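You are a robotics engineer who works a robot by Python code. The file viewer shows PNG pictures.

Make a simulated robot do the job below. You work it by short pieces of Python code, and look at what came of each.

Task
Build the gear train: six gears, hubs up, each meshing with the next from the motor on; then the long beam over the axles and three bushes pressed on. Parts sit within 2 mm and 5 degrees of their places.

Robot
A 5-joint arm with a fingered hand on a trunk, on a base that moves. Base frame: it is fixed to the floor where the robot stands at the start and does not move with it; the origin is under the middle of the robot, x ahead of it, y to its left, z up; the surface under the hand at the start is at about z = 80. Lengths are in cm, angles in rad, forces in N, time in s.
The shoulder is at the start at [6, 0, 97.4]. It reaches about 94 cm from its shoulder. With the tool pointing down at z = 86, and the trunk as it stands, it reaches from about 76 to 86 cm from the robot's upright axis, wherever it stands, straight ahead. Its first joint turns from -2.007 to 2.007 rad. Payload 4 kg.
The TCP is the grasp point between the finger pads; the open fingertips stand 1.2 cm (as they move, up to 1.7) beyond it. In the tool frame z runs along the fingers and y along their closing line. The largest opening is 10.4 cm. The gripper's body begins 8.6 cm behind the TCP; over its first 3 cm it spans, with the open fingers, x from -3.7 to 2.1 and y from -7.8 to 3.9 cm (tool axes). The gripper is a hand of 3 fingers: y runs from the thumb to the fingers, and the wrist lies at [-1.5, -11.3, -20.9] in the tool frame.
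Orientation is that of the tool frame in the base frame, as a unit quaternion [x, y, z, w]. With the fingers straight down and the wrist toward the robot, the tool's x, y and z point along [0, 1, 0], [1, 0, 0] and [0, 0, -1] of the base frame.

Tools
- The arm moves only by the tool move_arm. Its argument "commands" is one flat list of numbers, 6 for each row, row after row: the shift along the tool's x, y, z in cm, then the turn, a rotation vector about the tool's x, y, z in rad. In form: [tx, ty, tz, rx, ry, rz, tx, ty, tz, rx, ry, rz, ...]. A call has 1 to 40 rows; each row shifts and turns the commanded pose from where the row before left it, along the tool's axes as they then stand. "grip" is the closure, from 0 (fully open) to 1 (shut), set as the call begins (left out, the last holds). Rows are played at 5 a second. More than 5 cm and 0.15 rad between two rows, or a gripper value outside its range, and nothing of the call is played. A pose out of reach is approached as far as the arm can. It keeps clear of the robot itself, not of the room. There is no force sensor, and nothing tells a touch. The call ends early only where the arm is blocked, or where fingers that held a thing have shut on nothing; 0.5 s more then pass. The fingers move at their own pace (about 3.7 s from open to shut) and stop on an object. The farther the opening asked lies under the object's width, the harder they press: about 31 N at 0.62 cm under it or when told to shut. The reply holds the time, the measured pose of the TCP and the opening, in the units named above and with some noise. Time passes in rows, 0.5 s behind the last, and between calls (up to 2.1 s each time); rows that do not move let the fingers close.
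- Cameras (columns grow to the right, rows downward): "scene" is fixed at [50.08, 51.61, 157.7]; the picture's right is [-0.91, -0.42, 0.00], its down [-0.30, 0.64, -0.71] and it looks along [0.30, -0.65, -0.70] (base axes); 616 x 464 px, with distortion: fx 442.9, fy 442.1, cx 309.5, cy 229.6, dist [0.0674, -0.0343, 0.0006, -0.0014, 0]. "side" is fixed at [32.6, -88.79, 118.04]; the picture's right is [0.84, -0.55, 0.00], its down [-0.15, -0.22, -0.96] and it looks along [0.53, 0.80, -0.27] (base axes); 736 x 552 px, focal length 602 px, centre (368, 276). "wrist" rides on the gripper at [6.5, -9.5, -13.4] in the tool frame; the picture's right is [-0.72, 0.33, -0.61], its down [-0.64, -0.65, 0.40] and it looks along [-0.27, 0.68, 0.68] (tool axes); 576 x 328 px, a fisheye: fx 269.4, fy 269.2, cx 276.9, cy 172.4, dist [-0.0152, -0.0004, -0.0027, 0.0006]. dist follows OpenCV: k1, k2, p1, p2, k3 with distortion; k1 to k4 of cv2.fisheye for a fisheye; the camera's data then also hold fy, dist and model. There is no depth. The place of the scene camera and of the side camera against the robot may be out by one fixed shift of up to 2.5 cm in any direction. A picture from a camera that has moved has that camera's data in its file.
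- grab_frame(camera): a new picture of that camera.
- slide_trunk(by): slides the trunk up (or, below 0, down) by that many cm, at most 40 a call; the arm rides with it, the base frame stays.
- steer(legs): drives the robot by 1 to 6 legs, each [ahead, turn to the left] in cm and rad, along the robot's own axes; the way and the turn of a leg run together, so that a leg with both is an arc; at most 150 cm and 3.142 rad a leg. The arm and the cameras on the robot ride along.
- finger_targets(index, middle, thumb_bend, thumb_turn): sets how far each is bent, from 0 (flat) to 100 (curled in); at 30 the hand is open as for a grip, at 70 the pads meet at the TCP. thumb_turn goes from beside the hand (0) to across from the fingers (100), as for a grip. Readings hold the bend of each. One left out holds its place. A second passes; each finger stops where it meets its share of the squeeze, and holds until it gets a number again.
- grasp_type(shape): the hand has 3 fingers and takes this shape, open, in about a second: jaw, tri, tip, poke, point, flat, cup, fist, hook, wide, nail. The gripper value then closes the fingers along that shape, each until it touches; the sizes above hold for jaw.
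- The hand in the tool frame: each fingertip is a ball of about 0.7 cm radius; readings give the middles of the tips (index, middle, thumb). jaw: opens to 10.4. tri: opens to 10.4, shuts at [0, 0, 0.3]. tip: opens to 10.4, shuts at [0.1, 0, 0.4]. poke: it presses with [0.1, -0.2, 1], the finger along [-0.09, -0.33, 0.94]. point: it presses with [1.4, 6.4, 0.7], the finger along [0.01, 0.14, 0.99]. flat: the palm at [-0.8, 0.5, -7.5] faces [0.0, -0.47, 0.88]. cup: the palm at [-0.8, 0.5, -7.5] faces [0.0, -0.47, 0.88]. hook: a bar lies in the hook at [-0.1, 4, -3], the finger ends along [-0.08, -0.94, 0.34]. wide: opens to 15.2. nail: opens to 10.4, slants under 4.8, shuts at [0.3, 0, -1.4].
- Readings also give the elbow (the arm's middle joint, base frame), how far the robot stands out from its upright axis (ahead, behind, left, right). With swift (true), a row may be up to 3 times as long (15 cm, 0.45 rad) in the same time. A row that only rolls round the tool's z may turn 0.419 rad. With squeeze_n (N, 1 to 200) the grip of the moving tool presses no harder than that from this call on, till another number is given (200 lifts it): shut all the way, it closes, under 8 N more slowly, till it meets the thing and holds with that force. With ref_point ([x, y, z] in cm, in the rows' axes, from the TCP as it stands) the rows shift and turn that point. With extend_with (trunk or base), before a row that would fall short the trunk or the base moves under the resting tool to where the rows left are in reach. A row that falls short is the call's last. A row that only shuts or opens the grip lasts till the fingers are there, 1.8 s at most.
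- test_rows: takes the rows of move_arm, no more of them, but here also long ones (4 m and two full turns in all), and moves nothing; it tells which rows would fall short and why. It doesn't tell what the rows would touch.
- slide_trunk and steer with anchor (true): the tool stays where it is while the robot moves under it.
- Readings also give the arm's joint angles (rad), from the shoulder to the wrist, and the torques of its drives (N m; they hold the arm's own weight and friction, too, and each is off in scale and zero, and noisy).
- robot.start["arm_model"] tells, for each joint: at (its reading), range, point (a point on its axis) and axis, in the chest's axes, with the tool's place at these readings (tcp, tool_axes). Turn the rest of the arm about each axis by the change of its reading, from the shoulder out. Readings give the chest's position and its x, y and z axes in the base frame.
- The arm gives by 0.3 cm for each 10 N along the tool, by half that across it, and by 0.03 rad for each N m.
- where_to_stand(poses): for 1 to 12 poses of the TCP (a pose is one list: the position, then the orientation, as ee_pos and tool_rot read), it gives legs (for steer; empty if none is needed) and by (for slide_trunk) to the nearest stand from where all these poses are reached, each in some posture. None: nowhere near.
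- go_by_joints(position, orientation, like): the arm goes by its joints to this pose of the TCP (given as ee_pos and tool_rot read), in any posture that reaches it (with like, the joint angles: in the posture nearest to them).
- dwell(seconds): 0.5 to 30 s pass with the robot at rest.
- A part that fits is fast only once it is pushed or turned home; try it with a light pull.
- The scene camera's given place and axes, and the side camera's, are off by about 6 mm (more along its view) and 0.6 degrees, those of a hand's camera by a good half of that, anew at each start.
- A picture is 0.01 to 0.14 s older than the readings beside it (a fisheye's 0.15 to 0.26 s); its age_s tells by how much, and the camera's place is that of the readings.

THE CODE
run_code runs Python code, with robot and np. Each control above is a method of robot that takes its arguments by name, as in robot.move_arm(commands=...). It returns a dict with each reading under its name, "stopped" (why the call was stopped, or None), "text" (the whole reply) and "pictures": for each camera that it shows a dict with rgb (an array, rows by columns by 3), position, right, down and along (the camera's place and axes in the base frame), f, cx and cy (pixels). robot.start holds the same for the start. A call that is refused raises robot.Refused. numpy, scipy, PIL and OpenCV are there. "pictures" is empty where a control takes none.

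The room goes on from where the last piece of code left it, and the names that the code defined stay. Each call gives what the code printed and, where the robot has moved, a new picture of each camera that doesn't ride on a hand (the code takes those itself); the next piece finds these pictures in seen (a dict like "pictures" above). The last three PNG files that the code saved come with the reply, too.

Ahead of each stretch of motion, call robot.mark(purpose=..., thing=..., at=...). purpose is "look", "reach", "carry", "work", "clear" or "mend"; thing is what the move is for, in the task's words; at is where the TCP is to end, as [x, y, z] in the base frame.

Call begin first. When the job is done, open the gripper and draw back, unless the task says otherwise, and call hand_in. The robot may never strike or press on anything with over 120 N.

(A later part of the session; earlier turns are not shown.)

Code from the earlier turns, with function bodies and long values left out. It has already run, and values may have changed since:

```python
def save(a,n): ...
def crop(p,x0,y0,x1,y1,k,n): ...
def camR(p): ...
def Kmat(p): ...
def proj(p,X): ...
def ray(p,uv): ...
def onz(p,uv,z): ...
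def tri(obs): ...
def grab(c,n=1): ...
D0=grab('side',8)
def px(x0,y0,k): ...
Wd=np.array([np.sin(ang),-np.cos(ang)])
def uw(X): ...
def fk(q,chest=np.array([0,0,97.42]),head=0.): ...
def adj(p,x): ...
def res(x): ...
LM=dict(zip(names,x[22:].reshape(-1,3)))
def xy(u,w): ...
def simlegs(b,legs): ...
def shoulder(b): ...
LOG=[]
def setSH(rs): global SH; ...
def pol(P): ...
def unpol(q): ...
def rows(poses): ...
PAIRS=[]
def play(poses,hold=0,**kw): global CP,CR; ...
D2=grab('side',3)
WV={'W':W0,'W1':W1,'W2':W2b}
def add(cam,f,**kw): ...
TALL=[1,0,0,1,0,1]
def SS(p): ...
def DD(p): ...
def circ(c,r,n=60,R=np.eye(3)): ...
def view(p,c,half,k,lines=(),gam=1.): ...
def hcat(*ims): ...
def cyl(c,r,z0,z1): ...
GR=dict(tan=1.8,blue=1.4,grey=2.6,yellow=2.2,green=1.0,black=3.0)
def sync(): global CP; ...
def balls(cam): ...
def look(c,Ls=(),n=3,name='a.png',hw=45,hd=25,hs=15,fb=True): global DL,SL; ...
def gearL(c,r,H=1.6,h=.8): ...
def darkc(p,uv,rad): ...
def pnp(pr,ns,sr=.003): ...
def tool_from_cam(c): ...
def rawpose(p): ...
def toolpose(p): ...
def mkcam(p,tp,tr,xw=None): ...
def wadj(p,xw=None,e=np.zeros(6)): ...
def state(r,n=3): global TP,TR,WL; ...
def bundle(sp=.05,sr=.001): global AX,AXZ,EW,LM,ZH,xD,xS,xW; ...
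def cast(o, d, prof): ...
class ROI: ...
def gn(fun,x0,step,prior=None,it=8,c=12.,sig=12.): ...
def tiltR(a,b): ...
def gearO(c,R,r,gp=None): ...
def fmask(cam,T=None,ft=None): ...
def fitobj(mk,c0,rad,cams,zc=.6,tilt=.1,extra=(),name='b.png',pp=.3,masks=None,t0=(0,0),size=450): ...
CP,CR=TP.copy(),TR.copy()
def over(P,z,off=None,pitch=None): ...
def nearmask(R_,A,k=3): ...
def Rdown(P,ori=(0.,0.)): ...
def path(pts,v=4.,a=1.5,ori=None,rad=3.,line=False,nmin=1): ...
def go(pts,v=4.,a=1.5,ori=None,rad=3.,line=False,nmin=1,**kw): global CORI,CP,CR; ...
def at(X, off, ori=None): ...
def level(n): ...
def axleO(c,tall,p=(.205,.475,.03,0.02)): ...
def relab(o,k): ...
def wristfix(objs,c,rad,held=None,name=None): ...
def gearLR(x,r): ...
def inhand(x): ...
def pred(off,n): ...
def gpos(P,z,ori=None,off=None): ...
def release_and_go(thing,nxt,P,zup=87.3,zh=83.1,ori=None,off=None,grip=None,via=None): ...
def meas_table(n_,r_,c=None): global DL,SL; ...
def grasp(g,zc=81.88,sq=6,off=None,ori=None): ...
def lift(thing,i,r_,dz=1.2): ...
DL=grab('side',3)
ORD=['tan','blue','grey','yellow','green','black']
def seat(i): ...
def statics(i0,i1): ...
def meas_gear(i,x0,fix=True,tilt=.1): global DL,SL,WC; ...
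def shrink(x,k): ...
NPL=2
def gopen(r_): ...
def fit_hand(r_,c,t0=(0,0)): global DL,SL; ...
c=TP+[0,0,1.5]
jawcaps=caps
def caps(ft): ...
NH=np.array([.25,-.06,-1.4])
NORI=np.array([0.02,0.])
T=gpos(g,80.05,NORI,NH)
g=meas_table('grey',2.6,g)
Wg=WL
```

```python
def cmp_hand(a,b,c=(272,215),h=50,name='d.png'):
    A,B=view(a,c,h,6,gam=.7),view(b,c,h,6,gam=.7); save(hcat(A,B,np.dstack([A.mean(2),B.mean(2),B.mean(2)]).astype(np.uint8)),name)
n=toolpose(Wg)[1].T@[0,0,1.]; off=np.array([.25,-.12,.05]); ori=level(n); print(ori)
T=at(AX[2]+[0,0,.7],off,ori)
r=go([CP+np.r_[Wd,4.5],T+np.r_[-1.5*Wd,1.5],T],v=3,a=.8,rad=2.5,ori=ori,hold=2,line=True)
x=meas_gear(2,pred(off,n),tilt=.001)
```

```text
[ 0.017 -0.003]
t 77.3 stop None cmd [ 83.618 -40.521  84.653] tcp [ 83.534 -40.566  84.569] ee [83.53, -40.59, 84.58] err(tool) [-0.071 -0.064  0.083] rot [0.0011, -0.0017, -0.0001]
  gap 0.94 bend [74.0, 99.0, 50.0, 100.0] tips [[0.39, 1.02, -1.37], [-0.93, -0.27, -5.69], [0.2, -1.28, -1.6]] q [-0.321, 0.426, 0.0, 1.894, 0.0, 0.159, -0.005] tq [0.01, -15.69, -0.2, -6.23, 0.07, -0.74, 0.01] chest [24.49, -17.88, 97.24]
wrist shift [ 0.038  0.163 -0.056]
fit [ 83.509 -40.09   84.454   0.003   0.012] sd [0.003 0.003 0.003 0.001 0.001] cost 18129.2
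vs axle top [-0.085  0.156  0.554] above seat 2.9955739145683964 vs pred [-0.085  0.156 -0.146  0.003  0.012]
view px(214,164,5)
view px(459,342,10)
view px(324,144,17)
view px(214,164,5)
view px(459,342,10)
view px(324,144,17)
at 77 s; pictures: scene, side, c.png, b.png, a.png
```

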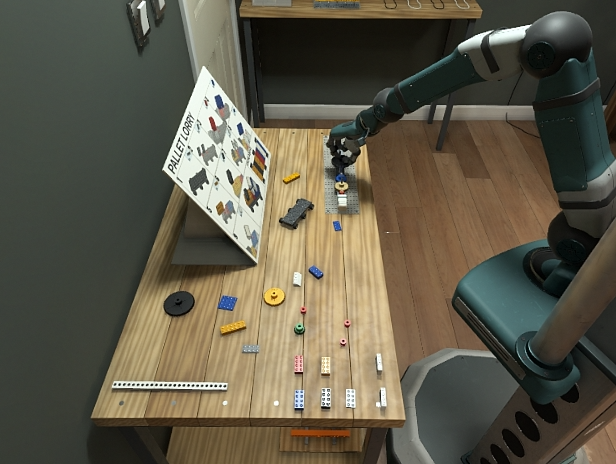

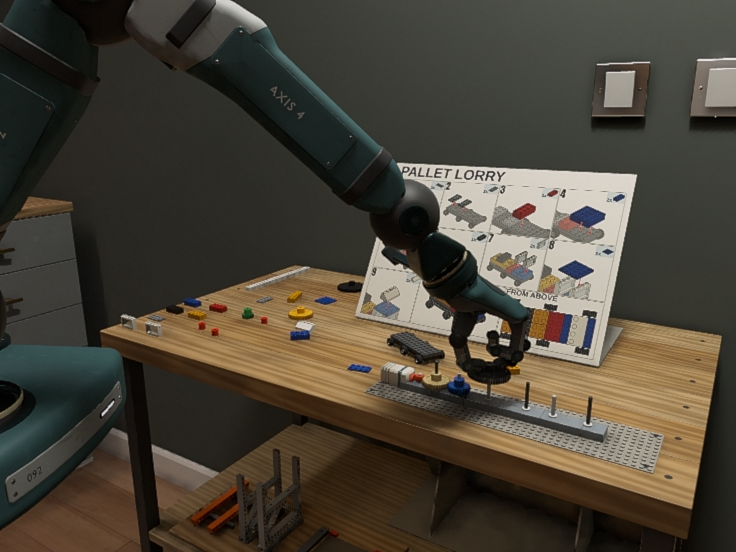

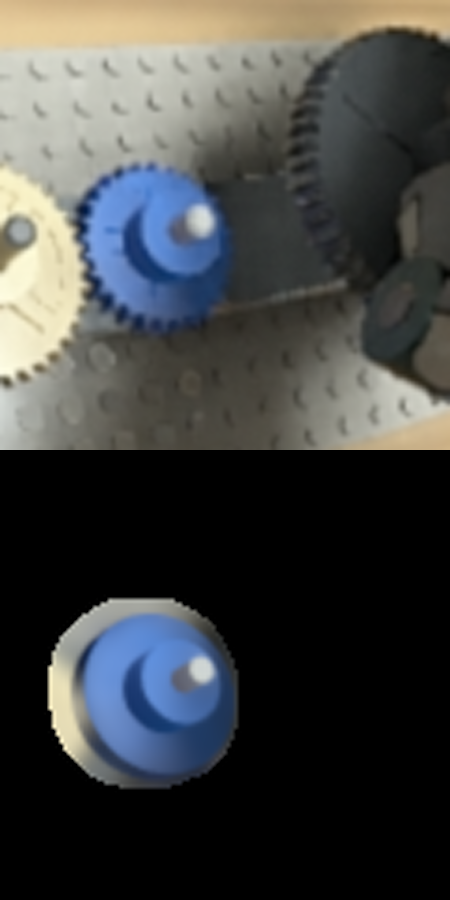

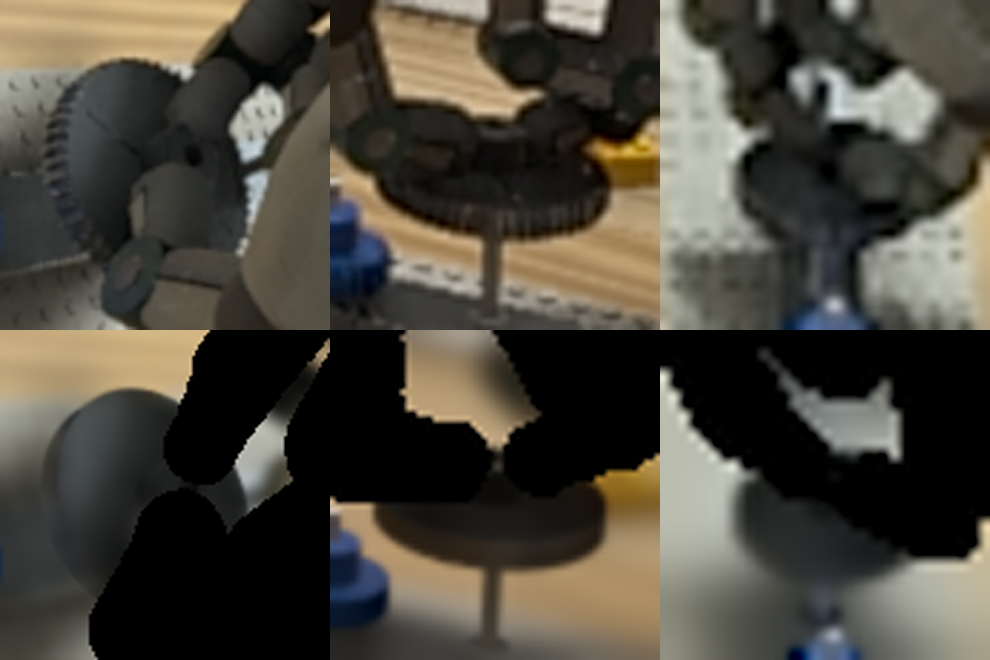

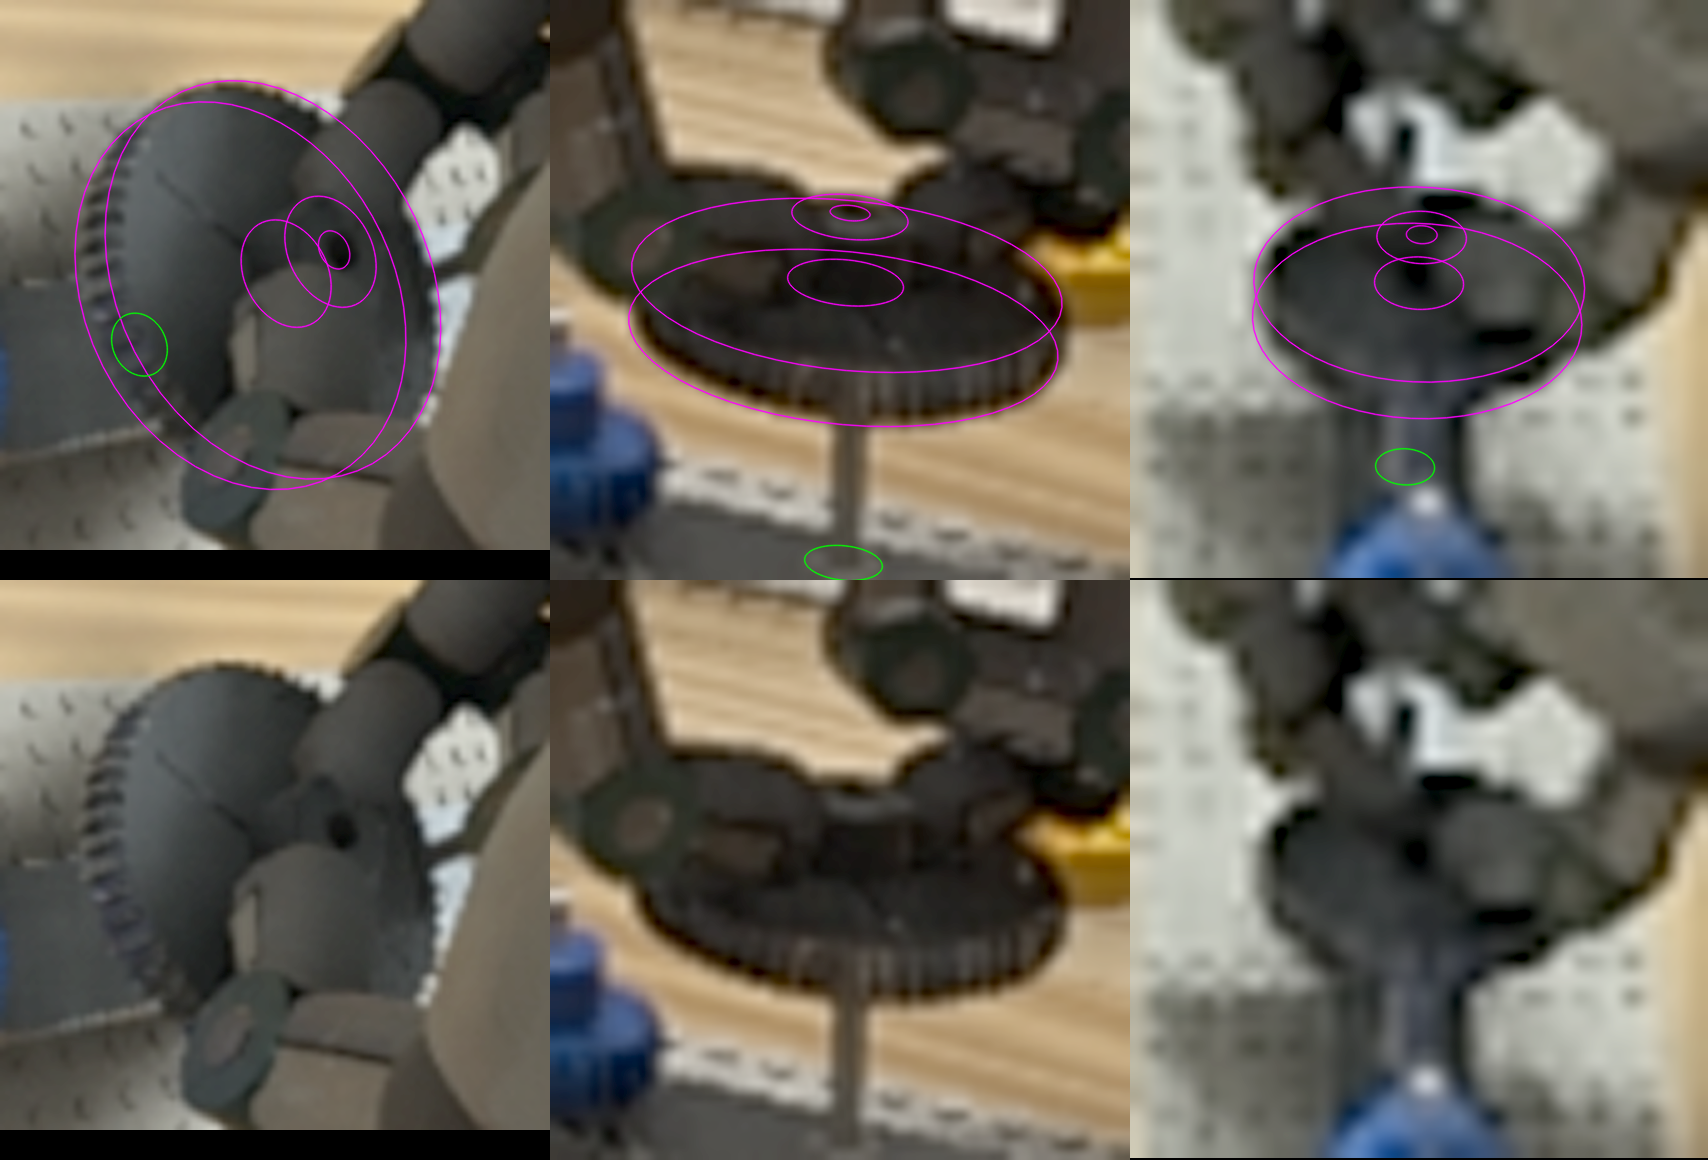

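```python
def gearB(c,R,r,p):
    dr,b0,z1,z2,b1,h,H=p
    return (np.array(c),R,[(0,0),(0,r+dr-b0),(z1,r+dr),(z2,r+dr),(h,r+dr-b1),(h,.695),(H,.695),(H,.24),(H+.05,.24),(H+.05,0)],[1,1,1,1,2,3,4,5,5])
data=[(wadj(WV['W2'],None,EW[2]),np.r_[LM['grey'][:2],80.016],2.6,None),(wadj(WV['W4'],None,EW[3]),np.r_[LM['grey'][:2],80.016],2.6,None),(DD(D0),np.r_[LM['grey'][:2],80.016],2.6,None),
      (wadj(WV['W2'],None,EW[2]),np.r_[LM['blue'][:2],80.016],1.4,None),(wadj(WV['W4'],None,EW[3]),np.r_[LM['blue'][:2],80.016],1.4,None),(DD(D0),np.r_[LM['blue'][:2],80.016],1.4,None),(DD(D2),np.r_[LM['tan2'][:2],80.016],1.8,None),(DD(D0),np.r_[LM['yellow'][:2],80.016],2.2,None)]
im=[];ps=[]
for cam,c,r_,_ in data:
    R_=ROI(cam,c+[0,0,.7],r_+.3)
    xx,sd,cs=gn(lambda x:R_.resid(R_.layers([gearB(x[:3],np.eye(3),r_,np.r_[x[3],x[4],.25,.55,x[5],.8,1.6])])),np.r_[c,.06,.2,.2],[.02]*6,[.05]*3+[.2]*3)
    print(xx[:3]-c,xx[3:]); im.append(R_.show(230)); ps.append(xx[3:])
save(hcat(*im),'b.png')
L=[circ(AX[0]+[0,0,.02],.2),circ(AX[1]+[0,0,.02],.2)]+gearLR(np.r_[seat(1),0,0],1.4)[2:4]
save(hcat(view(WC,AX[1]-np.r_[Wd*1.6,0],(50,30),10,L),view(WC,x[:3]+[0,0,1.65],15,20,gearLR(x,2.6)[3:],.5),view(DD(DL),x[:3]+[0,0,1.65],(10,15),20,gearLR(x,2.6)[3:],.5)),'a.png')
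```

```text
[-0.011  0.001  0.006] [0.07  0.2   0.151]
[-0.018 -0.003  0.004] [0.08  0.2   0.182]
[-0.036 -0.05  -0.049] [0.072 0.323 0.153]
[ 0.01  -0.011 -0.003] [0.072 0.131 0.121]
[ 0.022  0.009 -0.032] [0.064 0.108 0.103]
[-0.     0.009 -0.017] [0.034 0.178 0.03 ]
[ 0.027  0.051 -0.013] [0.067 0.142 0.053]
[-0.046 -0.016 -0.029] [0.043 0.083 0.048]
view px(132,205,10)
view px(265,199,20)
view px(478,348,20)
at 77 s; pictures: b.png, a.png
```

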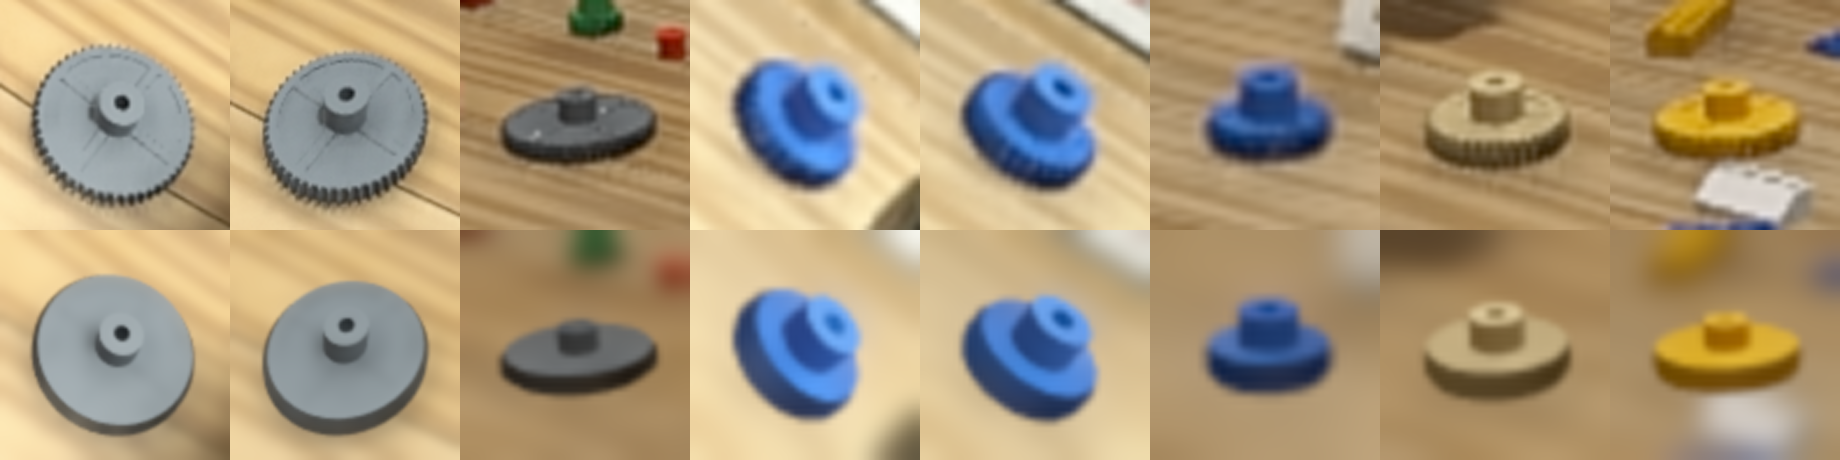

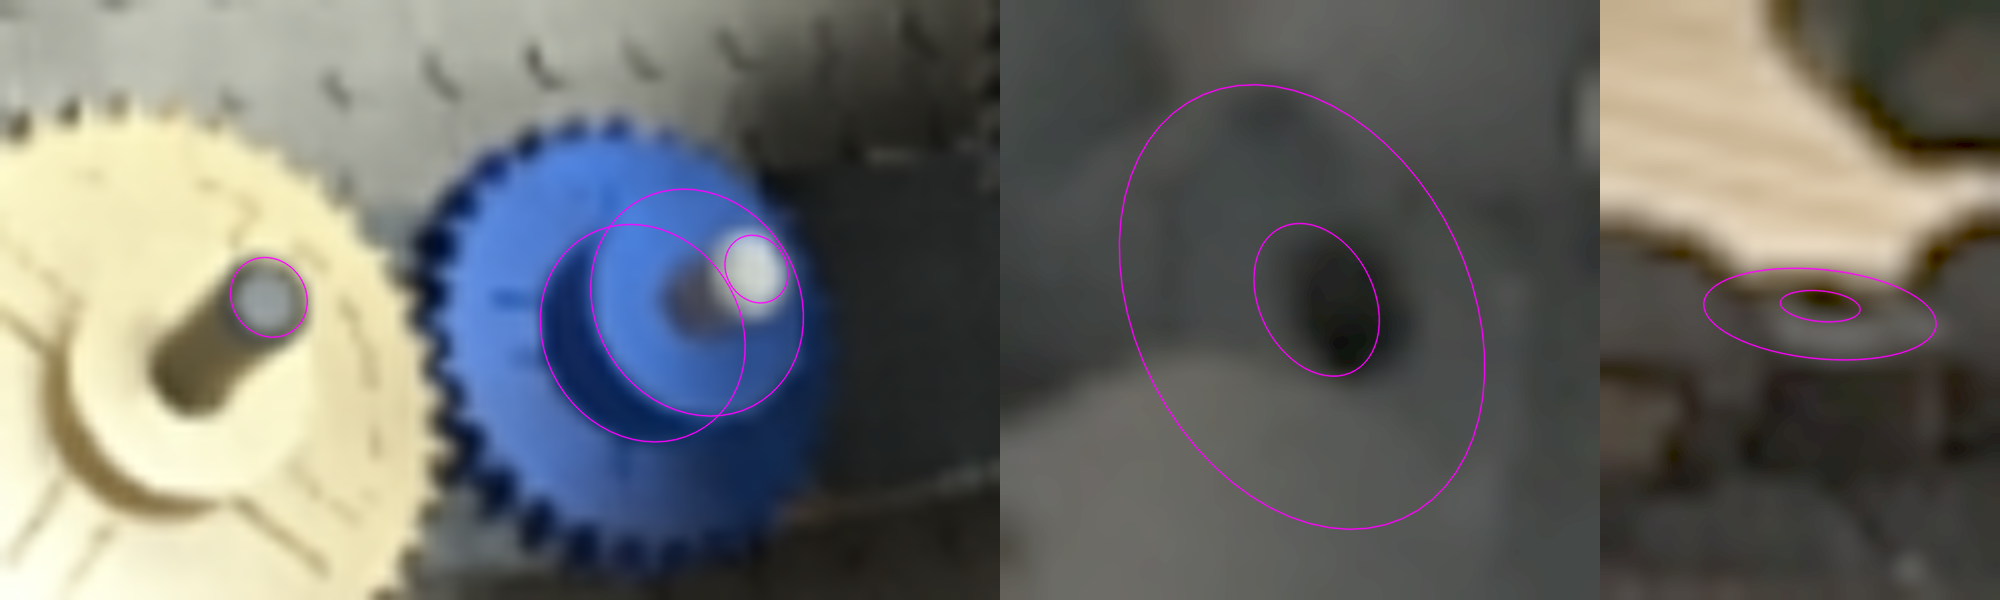

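```python
def gearO(c,R,r,gp=None):
    return (np.array(c),R,[(0,r-.1),(.25,r+.065),(.55,r+.065),(.8,r-.06),(.8,.695),(1.6,.695),(1.6,.24),(1.65,.24),(1.65,0)],[1,1,1,2,3,4,5,5])
def statics(i0,i1):
    o=[]
    for k in range(max(0,i0),min(6,i1+1)):
        o.append(relab(axleO(seat(k),TALL[k]),5))
        if k<NPL: g_=gearO(seat(k),np.eye(3),GR[ORD[k]]); o.append(g_[:3]+([1,1,1,2,3,4,4,4] if k%2 else [5,5,5,9,3,4,4,4],))
    return o
def gearLR(x,r):
    R=tiltR(*x[3:5]); return [circ(x[:3]+R[:,2]*z,rr,60,R) for z,rr in((.4,r+.08),(.8,r-.08),(.8,.7),(1.6,.7),(1.6,.25))]
print('differential',WC['T'][0]+TR@np.array([.27,-.15,.06])-AX[2])
x=meas_gear(2,np.r_[AX[2]+[0,.1,.55],0,0],tilt=.0005)
cmp_hand(Wg,WL)
```

```text
differential [-0.067  0.147  0.55 ]
wrist shift [ 0.054  0.163 -0.05 ]
fit [ 83.512 -40.108  84.469   0.002   0.002] sd [0.003 0.003 0.003 0.    0.   ] cost 17855.3
vs axle top [-0.082  0.137  0.569] above seat 3.0106202189514164 vs pred [-0.082  0.037  0.019  0.002  0.002]
view px(215,164,5)
view px(459,342,10)
view px(324,144,17)
view px(215,164,5)
view px(459,342,10)
view px(324,144,17)
view px(222,165,6)
view px(222,165,6)
at 77 s; pictures: b.png, a.png, d.png
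```

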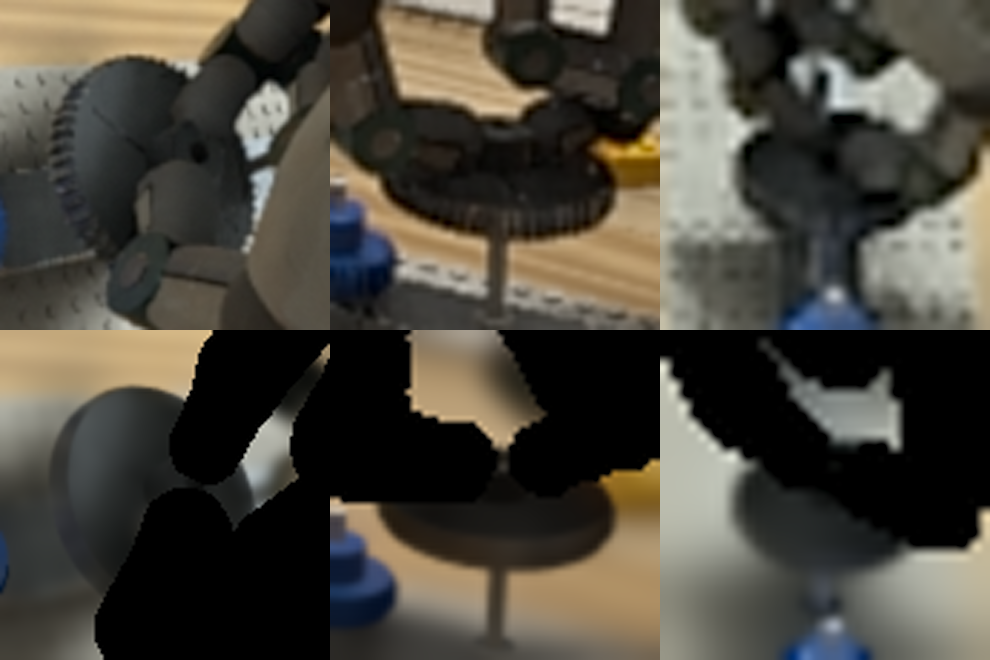

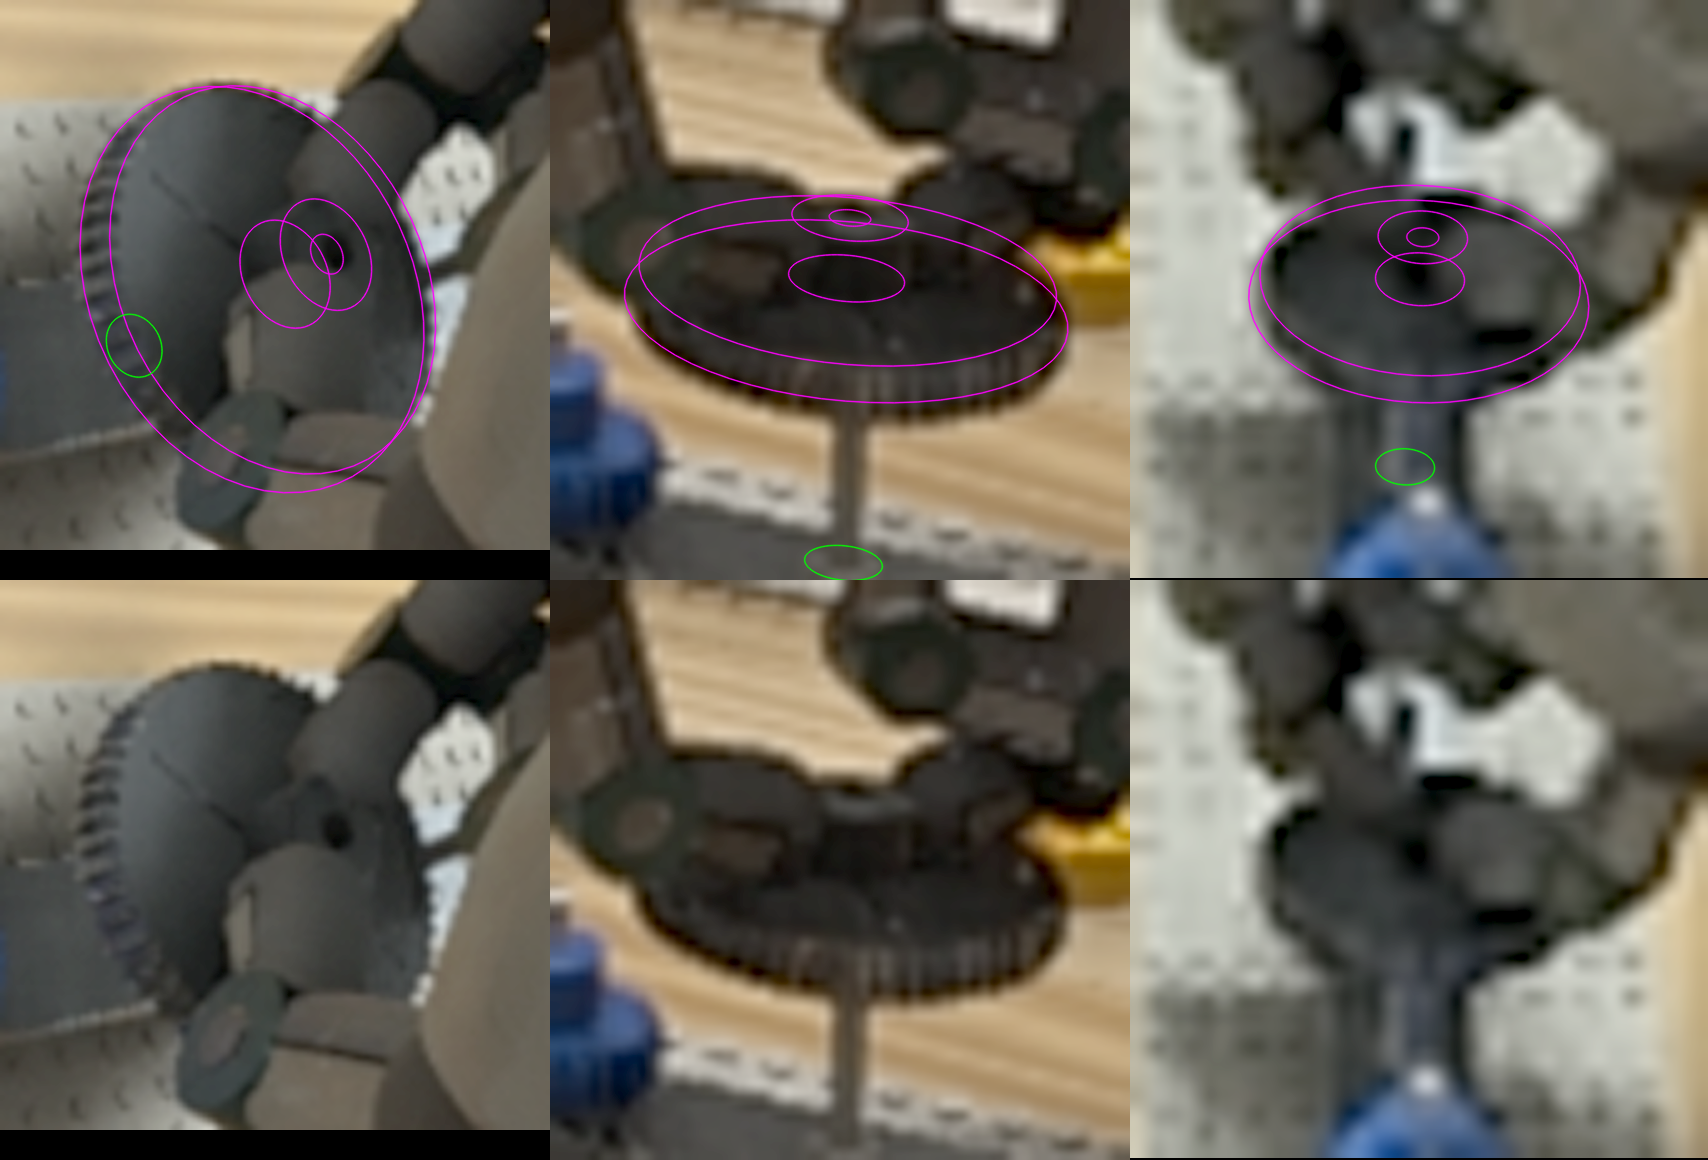

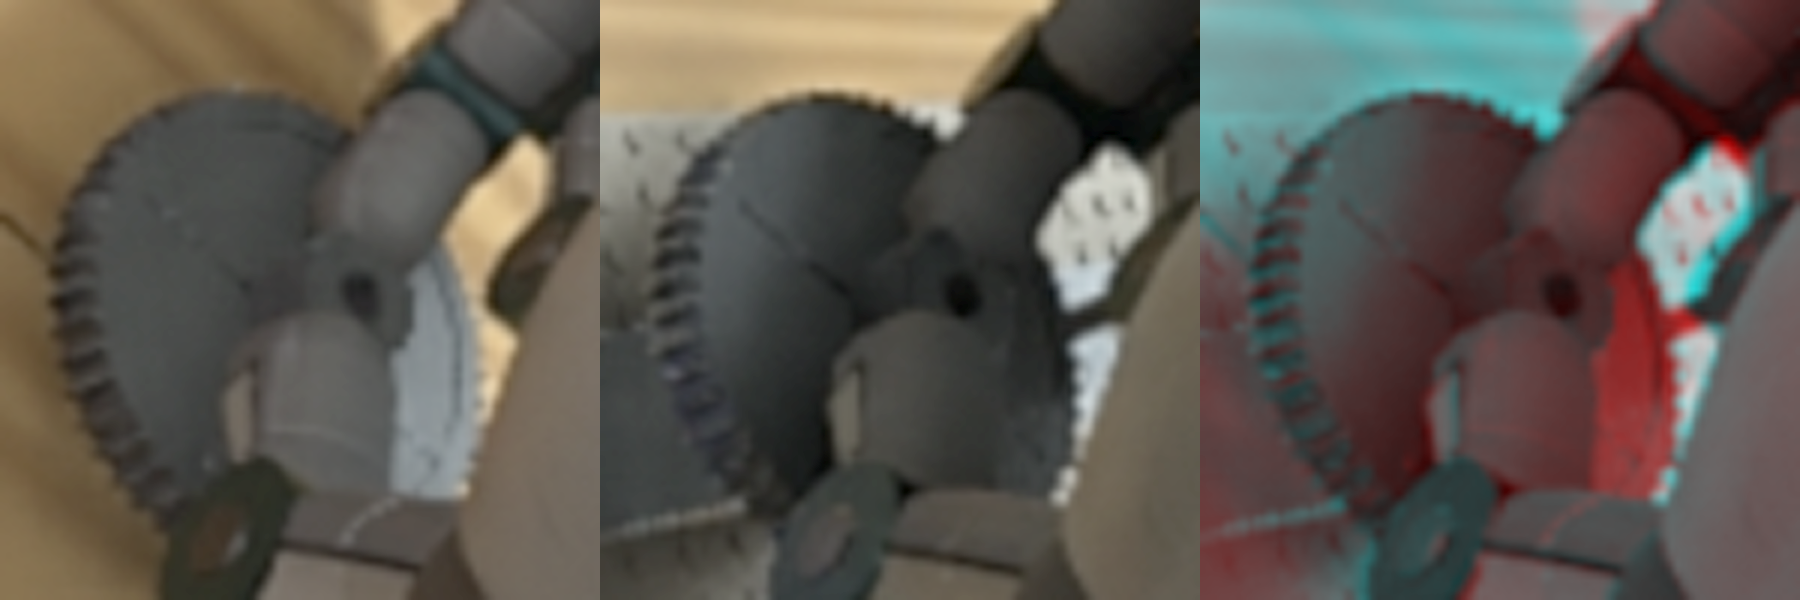

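```python
def intool(cam,tp,tr):
    q=dict(cam); q['position']=tr.T@(cam['position']-tp); q['right'],q['down'],q['along']=(tr.T@camR(cam)).T; return q
Dn=[p for p in PAIRS if p[0]['r']['t']==68.0][0][0]
print('middle PIP cap',tri([(intool(DD(D0),*toolpose(Dn)),px(205,273,8)(472,200)),(intool(DD(D0),*WC['T']),px(459,342,10)(572,138))]),'a4',TR.T@(AX[3]-WC['T'][0]),'a2',TR.T@(AX[1]-WC['T'][0]))
x[:2]=AX[2][:2]+[-.065,.115]; x[3:]=0
off,n=inhand(x); Wh=WL
r=go([at(AX[2]+[0,0,.25],off),at(AX[2]+[0,0,-.4],off)],v=.2,a=.2,rad=.1,hold=2)
x=meas_gear(2,pred(off,n),tilt=.001); cmp_hand(Wh,WL)
```

```text
middle PIP cap (array([-3.188,  1.689, -3.654]), [array([-0.3, -0.7]), array([0.1, 1.1])]) a4 [-3.272  3.322 -0.218] a2 [ 3.003 -2.865  0.562]
t 79.0 stop None cmd [ 83.683 -40.636  83.683] tcp [ 83.683 -40.539  83.726] ee [83.67, -40.54, 83.74] err(tool) [ 0.091 -0.033 -0.043] rot [0.0006, -0.0017, -0.0021]
  gap 0.94 bend [74.0, 99.0, 50.0, 100.0] tips [[0.39, 1.02, -1.37], [-0.93, -0.27, -5.69], [0.2, -1.28, -1.6]] q [-0.321, 0.445, 0.0, 1.894, 0.0, 0.14, -0.005] tq [-0.21, -15.69, -0.23, -6.31, 0.05, -0.74, 0.04] chest [24.49, -17.88, 97.24]
wrist shift [-0.057  0.085 -0.061]
fit [ 83.601 -40.179  83.547   0.006   0.011] sd [0.003 0.003 0.003 0.001 0.001] cost 16111.1
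vs axle top [ 0.007  0.066 -0.353] above seat 2.0885862851121857 vs pred [0.007 0.066 0.047 0.006 0.011]
view px(214,164,5)
view px(460,349,10)
view px(323,146,17)
view px(214,164,5)
view px(460,349,10)
view px(323,146,17)
view px(222,165,6)
view px(222,165,6)
at 79 s; pictures: scene, side, b.png, a.png, d.png
```

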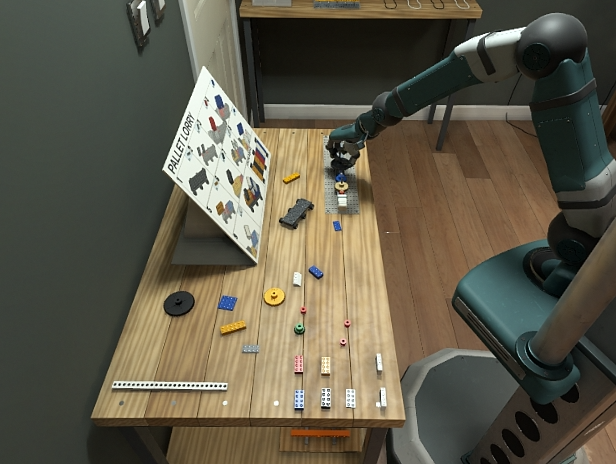

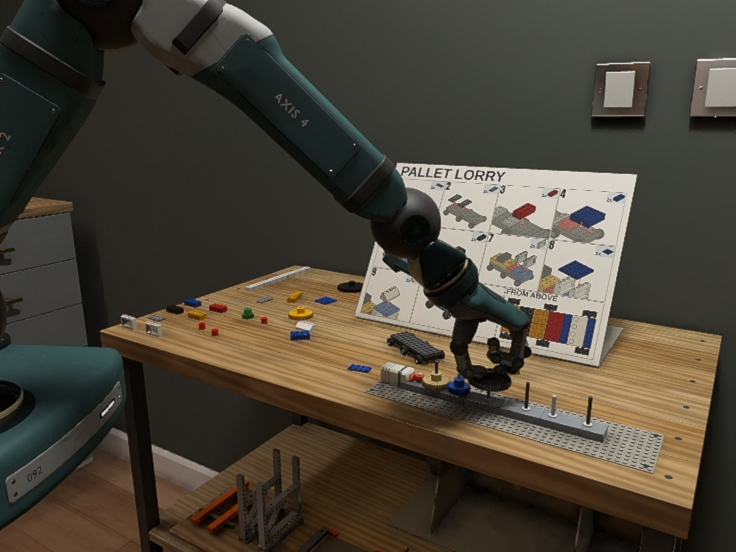

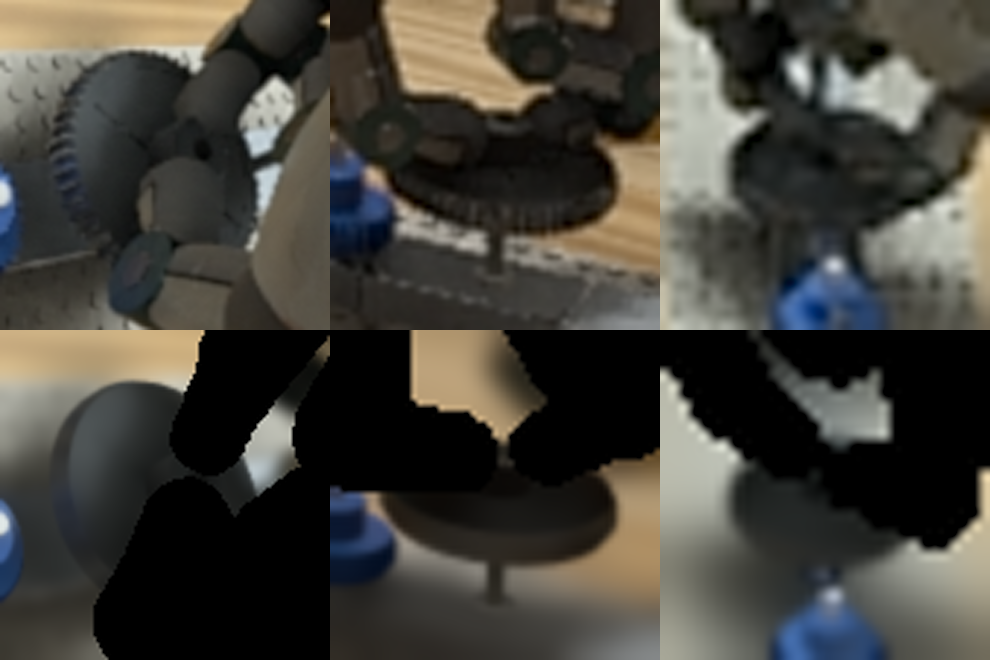

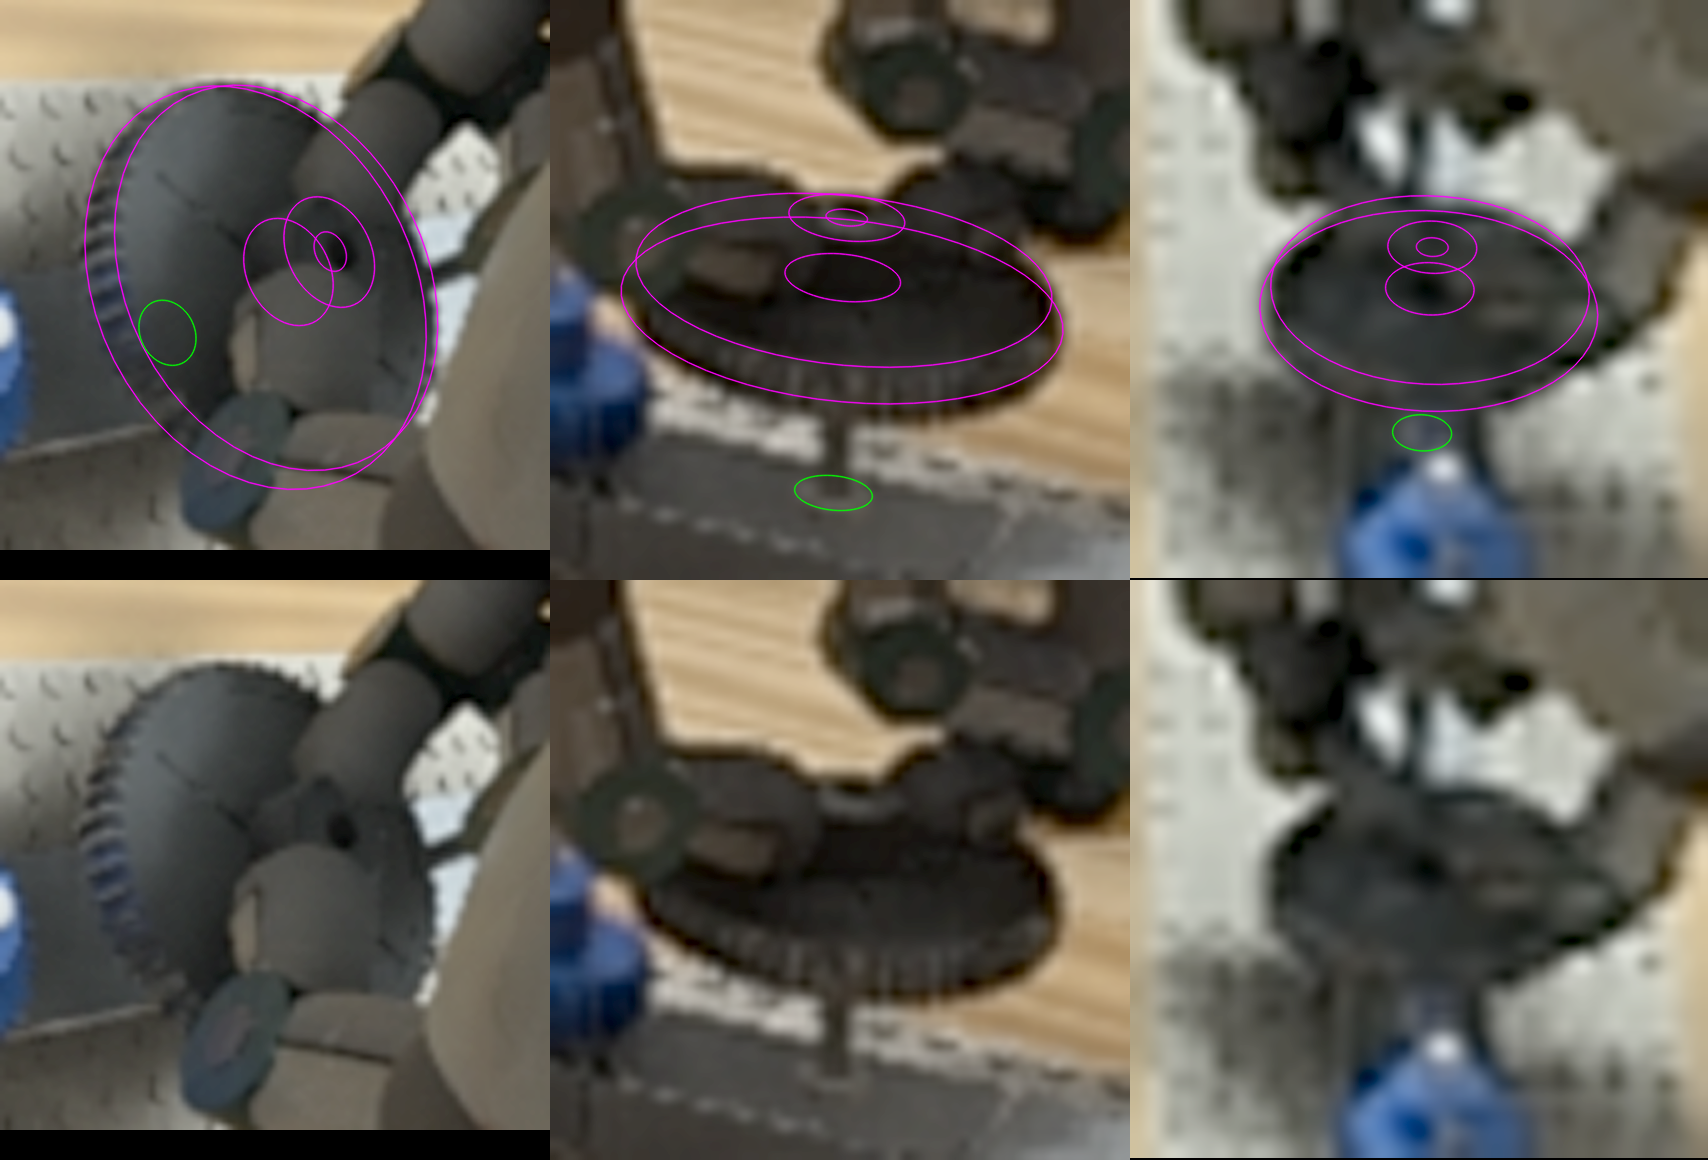

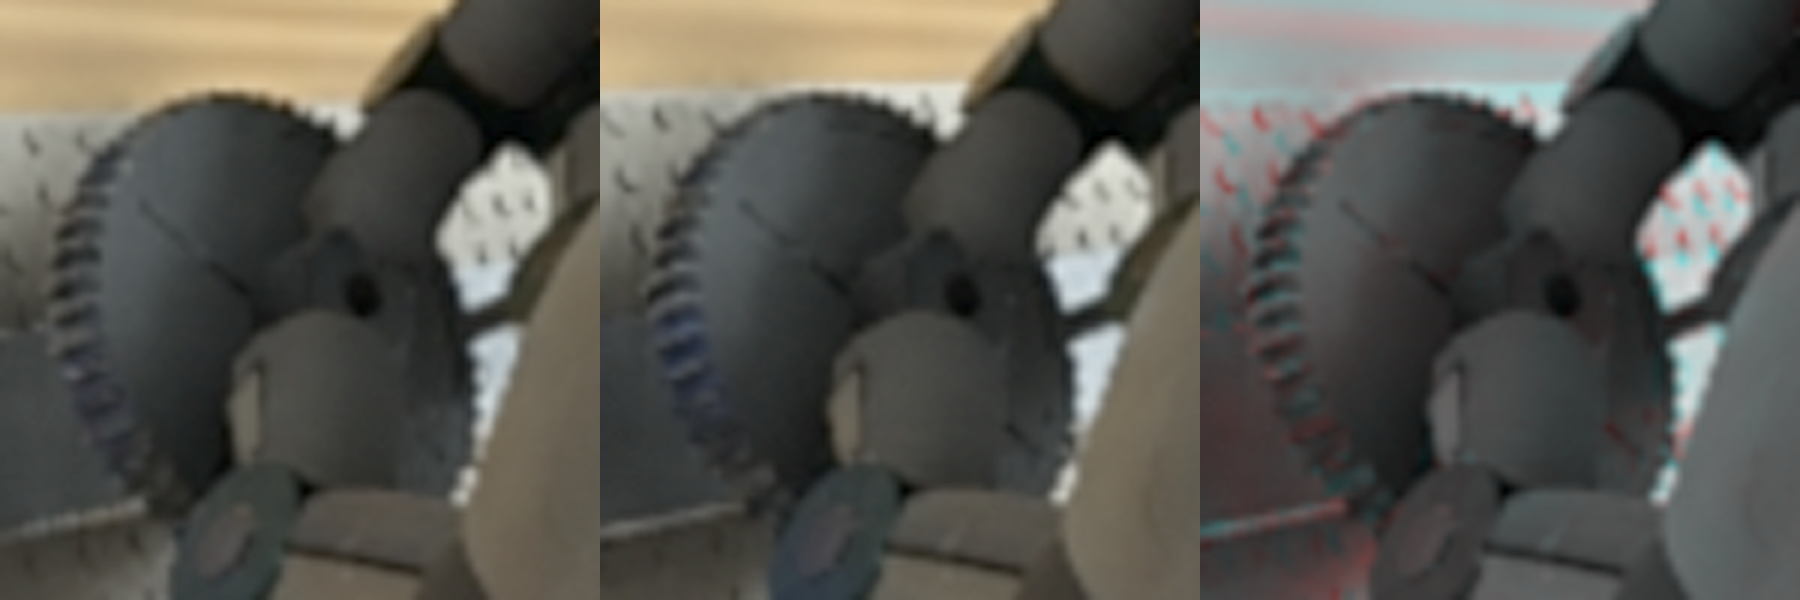

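```python
r=go([at(seat(2)+[0,-.02,-.03],off)],v=.3,a=.2,hold=1)
x=meas_gear(2,pred(off,n),tilt=.001); cmp_hand(Wh,WL)
```

```text
t 81.1 stop None cmd [ 83.683 -40.656  81.612] tcp [ 83.735 -40.647  81.603] ee [83.74, -40.63, 81.61] err(tool) [0.027 0.046 0.01 ] rot [-0.0006, -0.0025, -0.0033]
  gap 0.87 bend [75.0, 99.0, 50.0, 100.0] tips [[0.39, 1.02, -1.37], [-0.93, -0.27, -5.69], [0.28, -1.42, -1.55]] q [-0.321, 0.487, 0.0, 1.902, 0.0, 0.089, -0.007] tq [-0.41, -15.36, -0.2, -6.02, 0.08, -0.56, 0.05] chest [24.47, -17.87, 97.24]
wrist shift [-0.049  0.038 -0.042]
fit [ 83.627 -40.263  81.417   0.005   0.   ] sd [0.005 0.004 0.006 0.001 0.001] cost 17040.2
vs axle top [ 0.033 -0.018 -2.483] above seat -0.0414039956130523 vs pred [ 0.033  0.002 -0.011  0.005  0.   ]
view px(213,164,5)
view px(459,365,10)
view px(323,152,17)
view px(213,164,5)
view px(459,365,10)
view px(323,152,17)
view px(222,165,6)
view px(222,165,6)
at 81 s; pictures: scene, side, b.png, a.png, d.png
```

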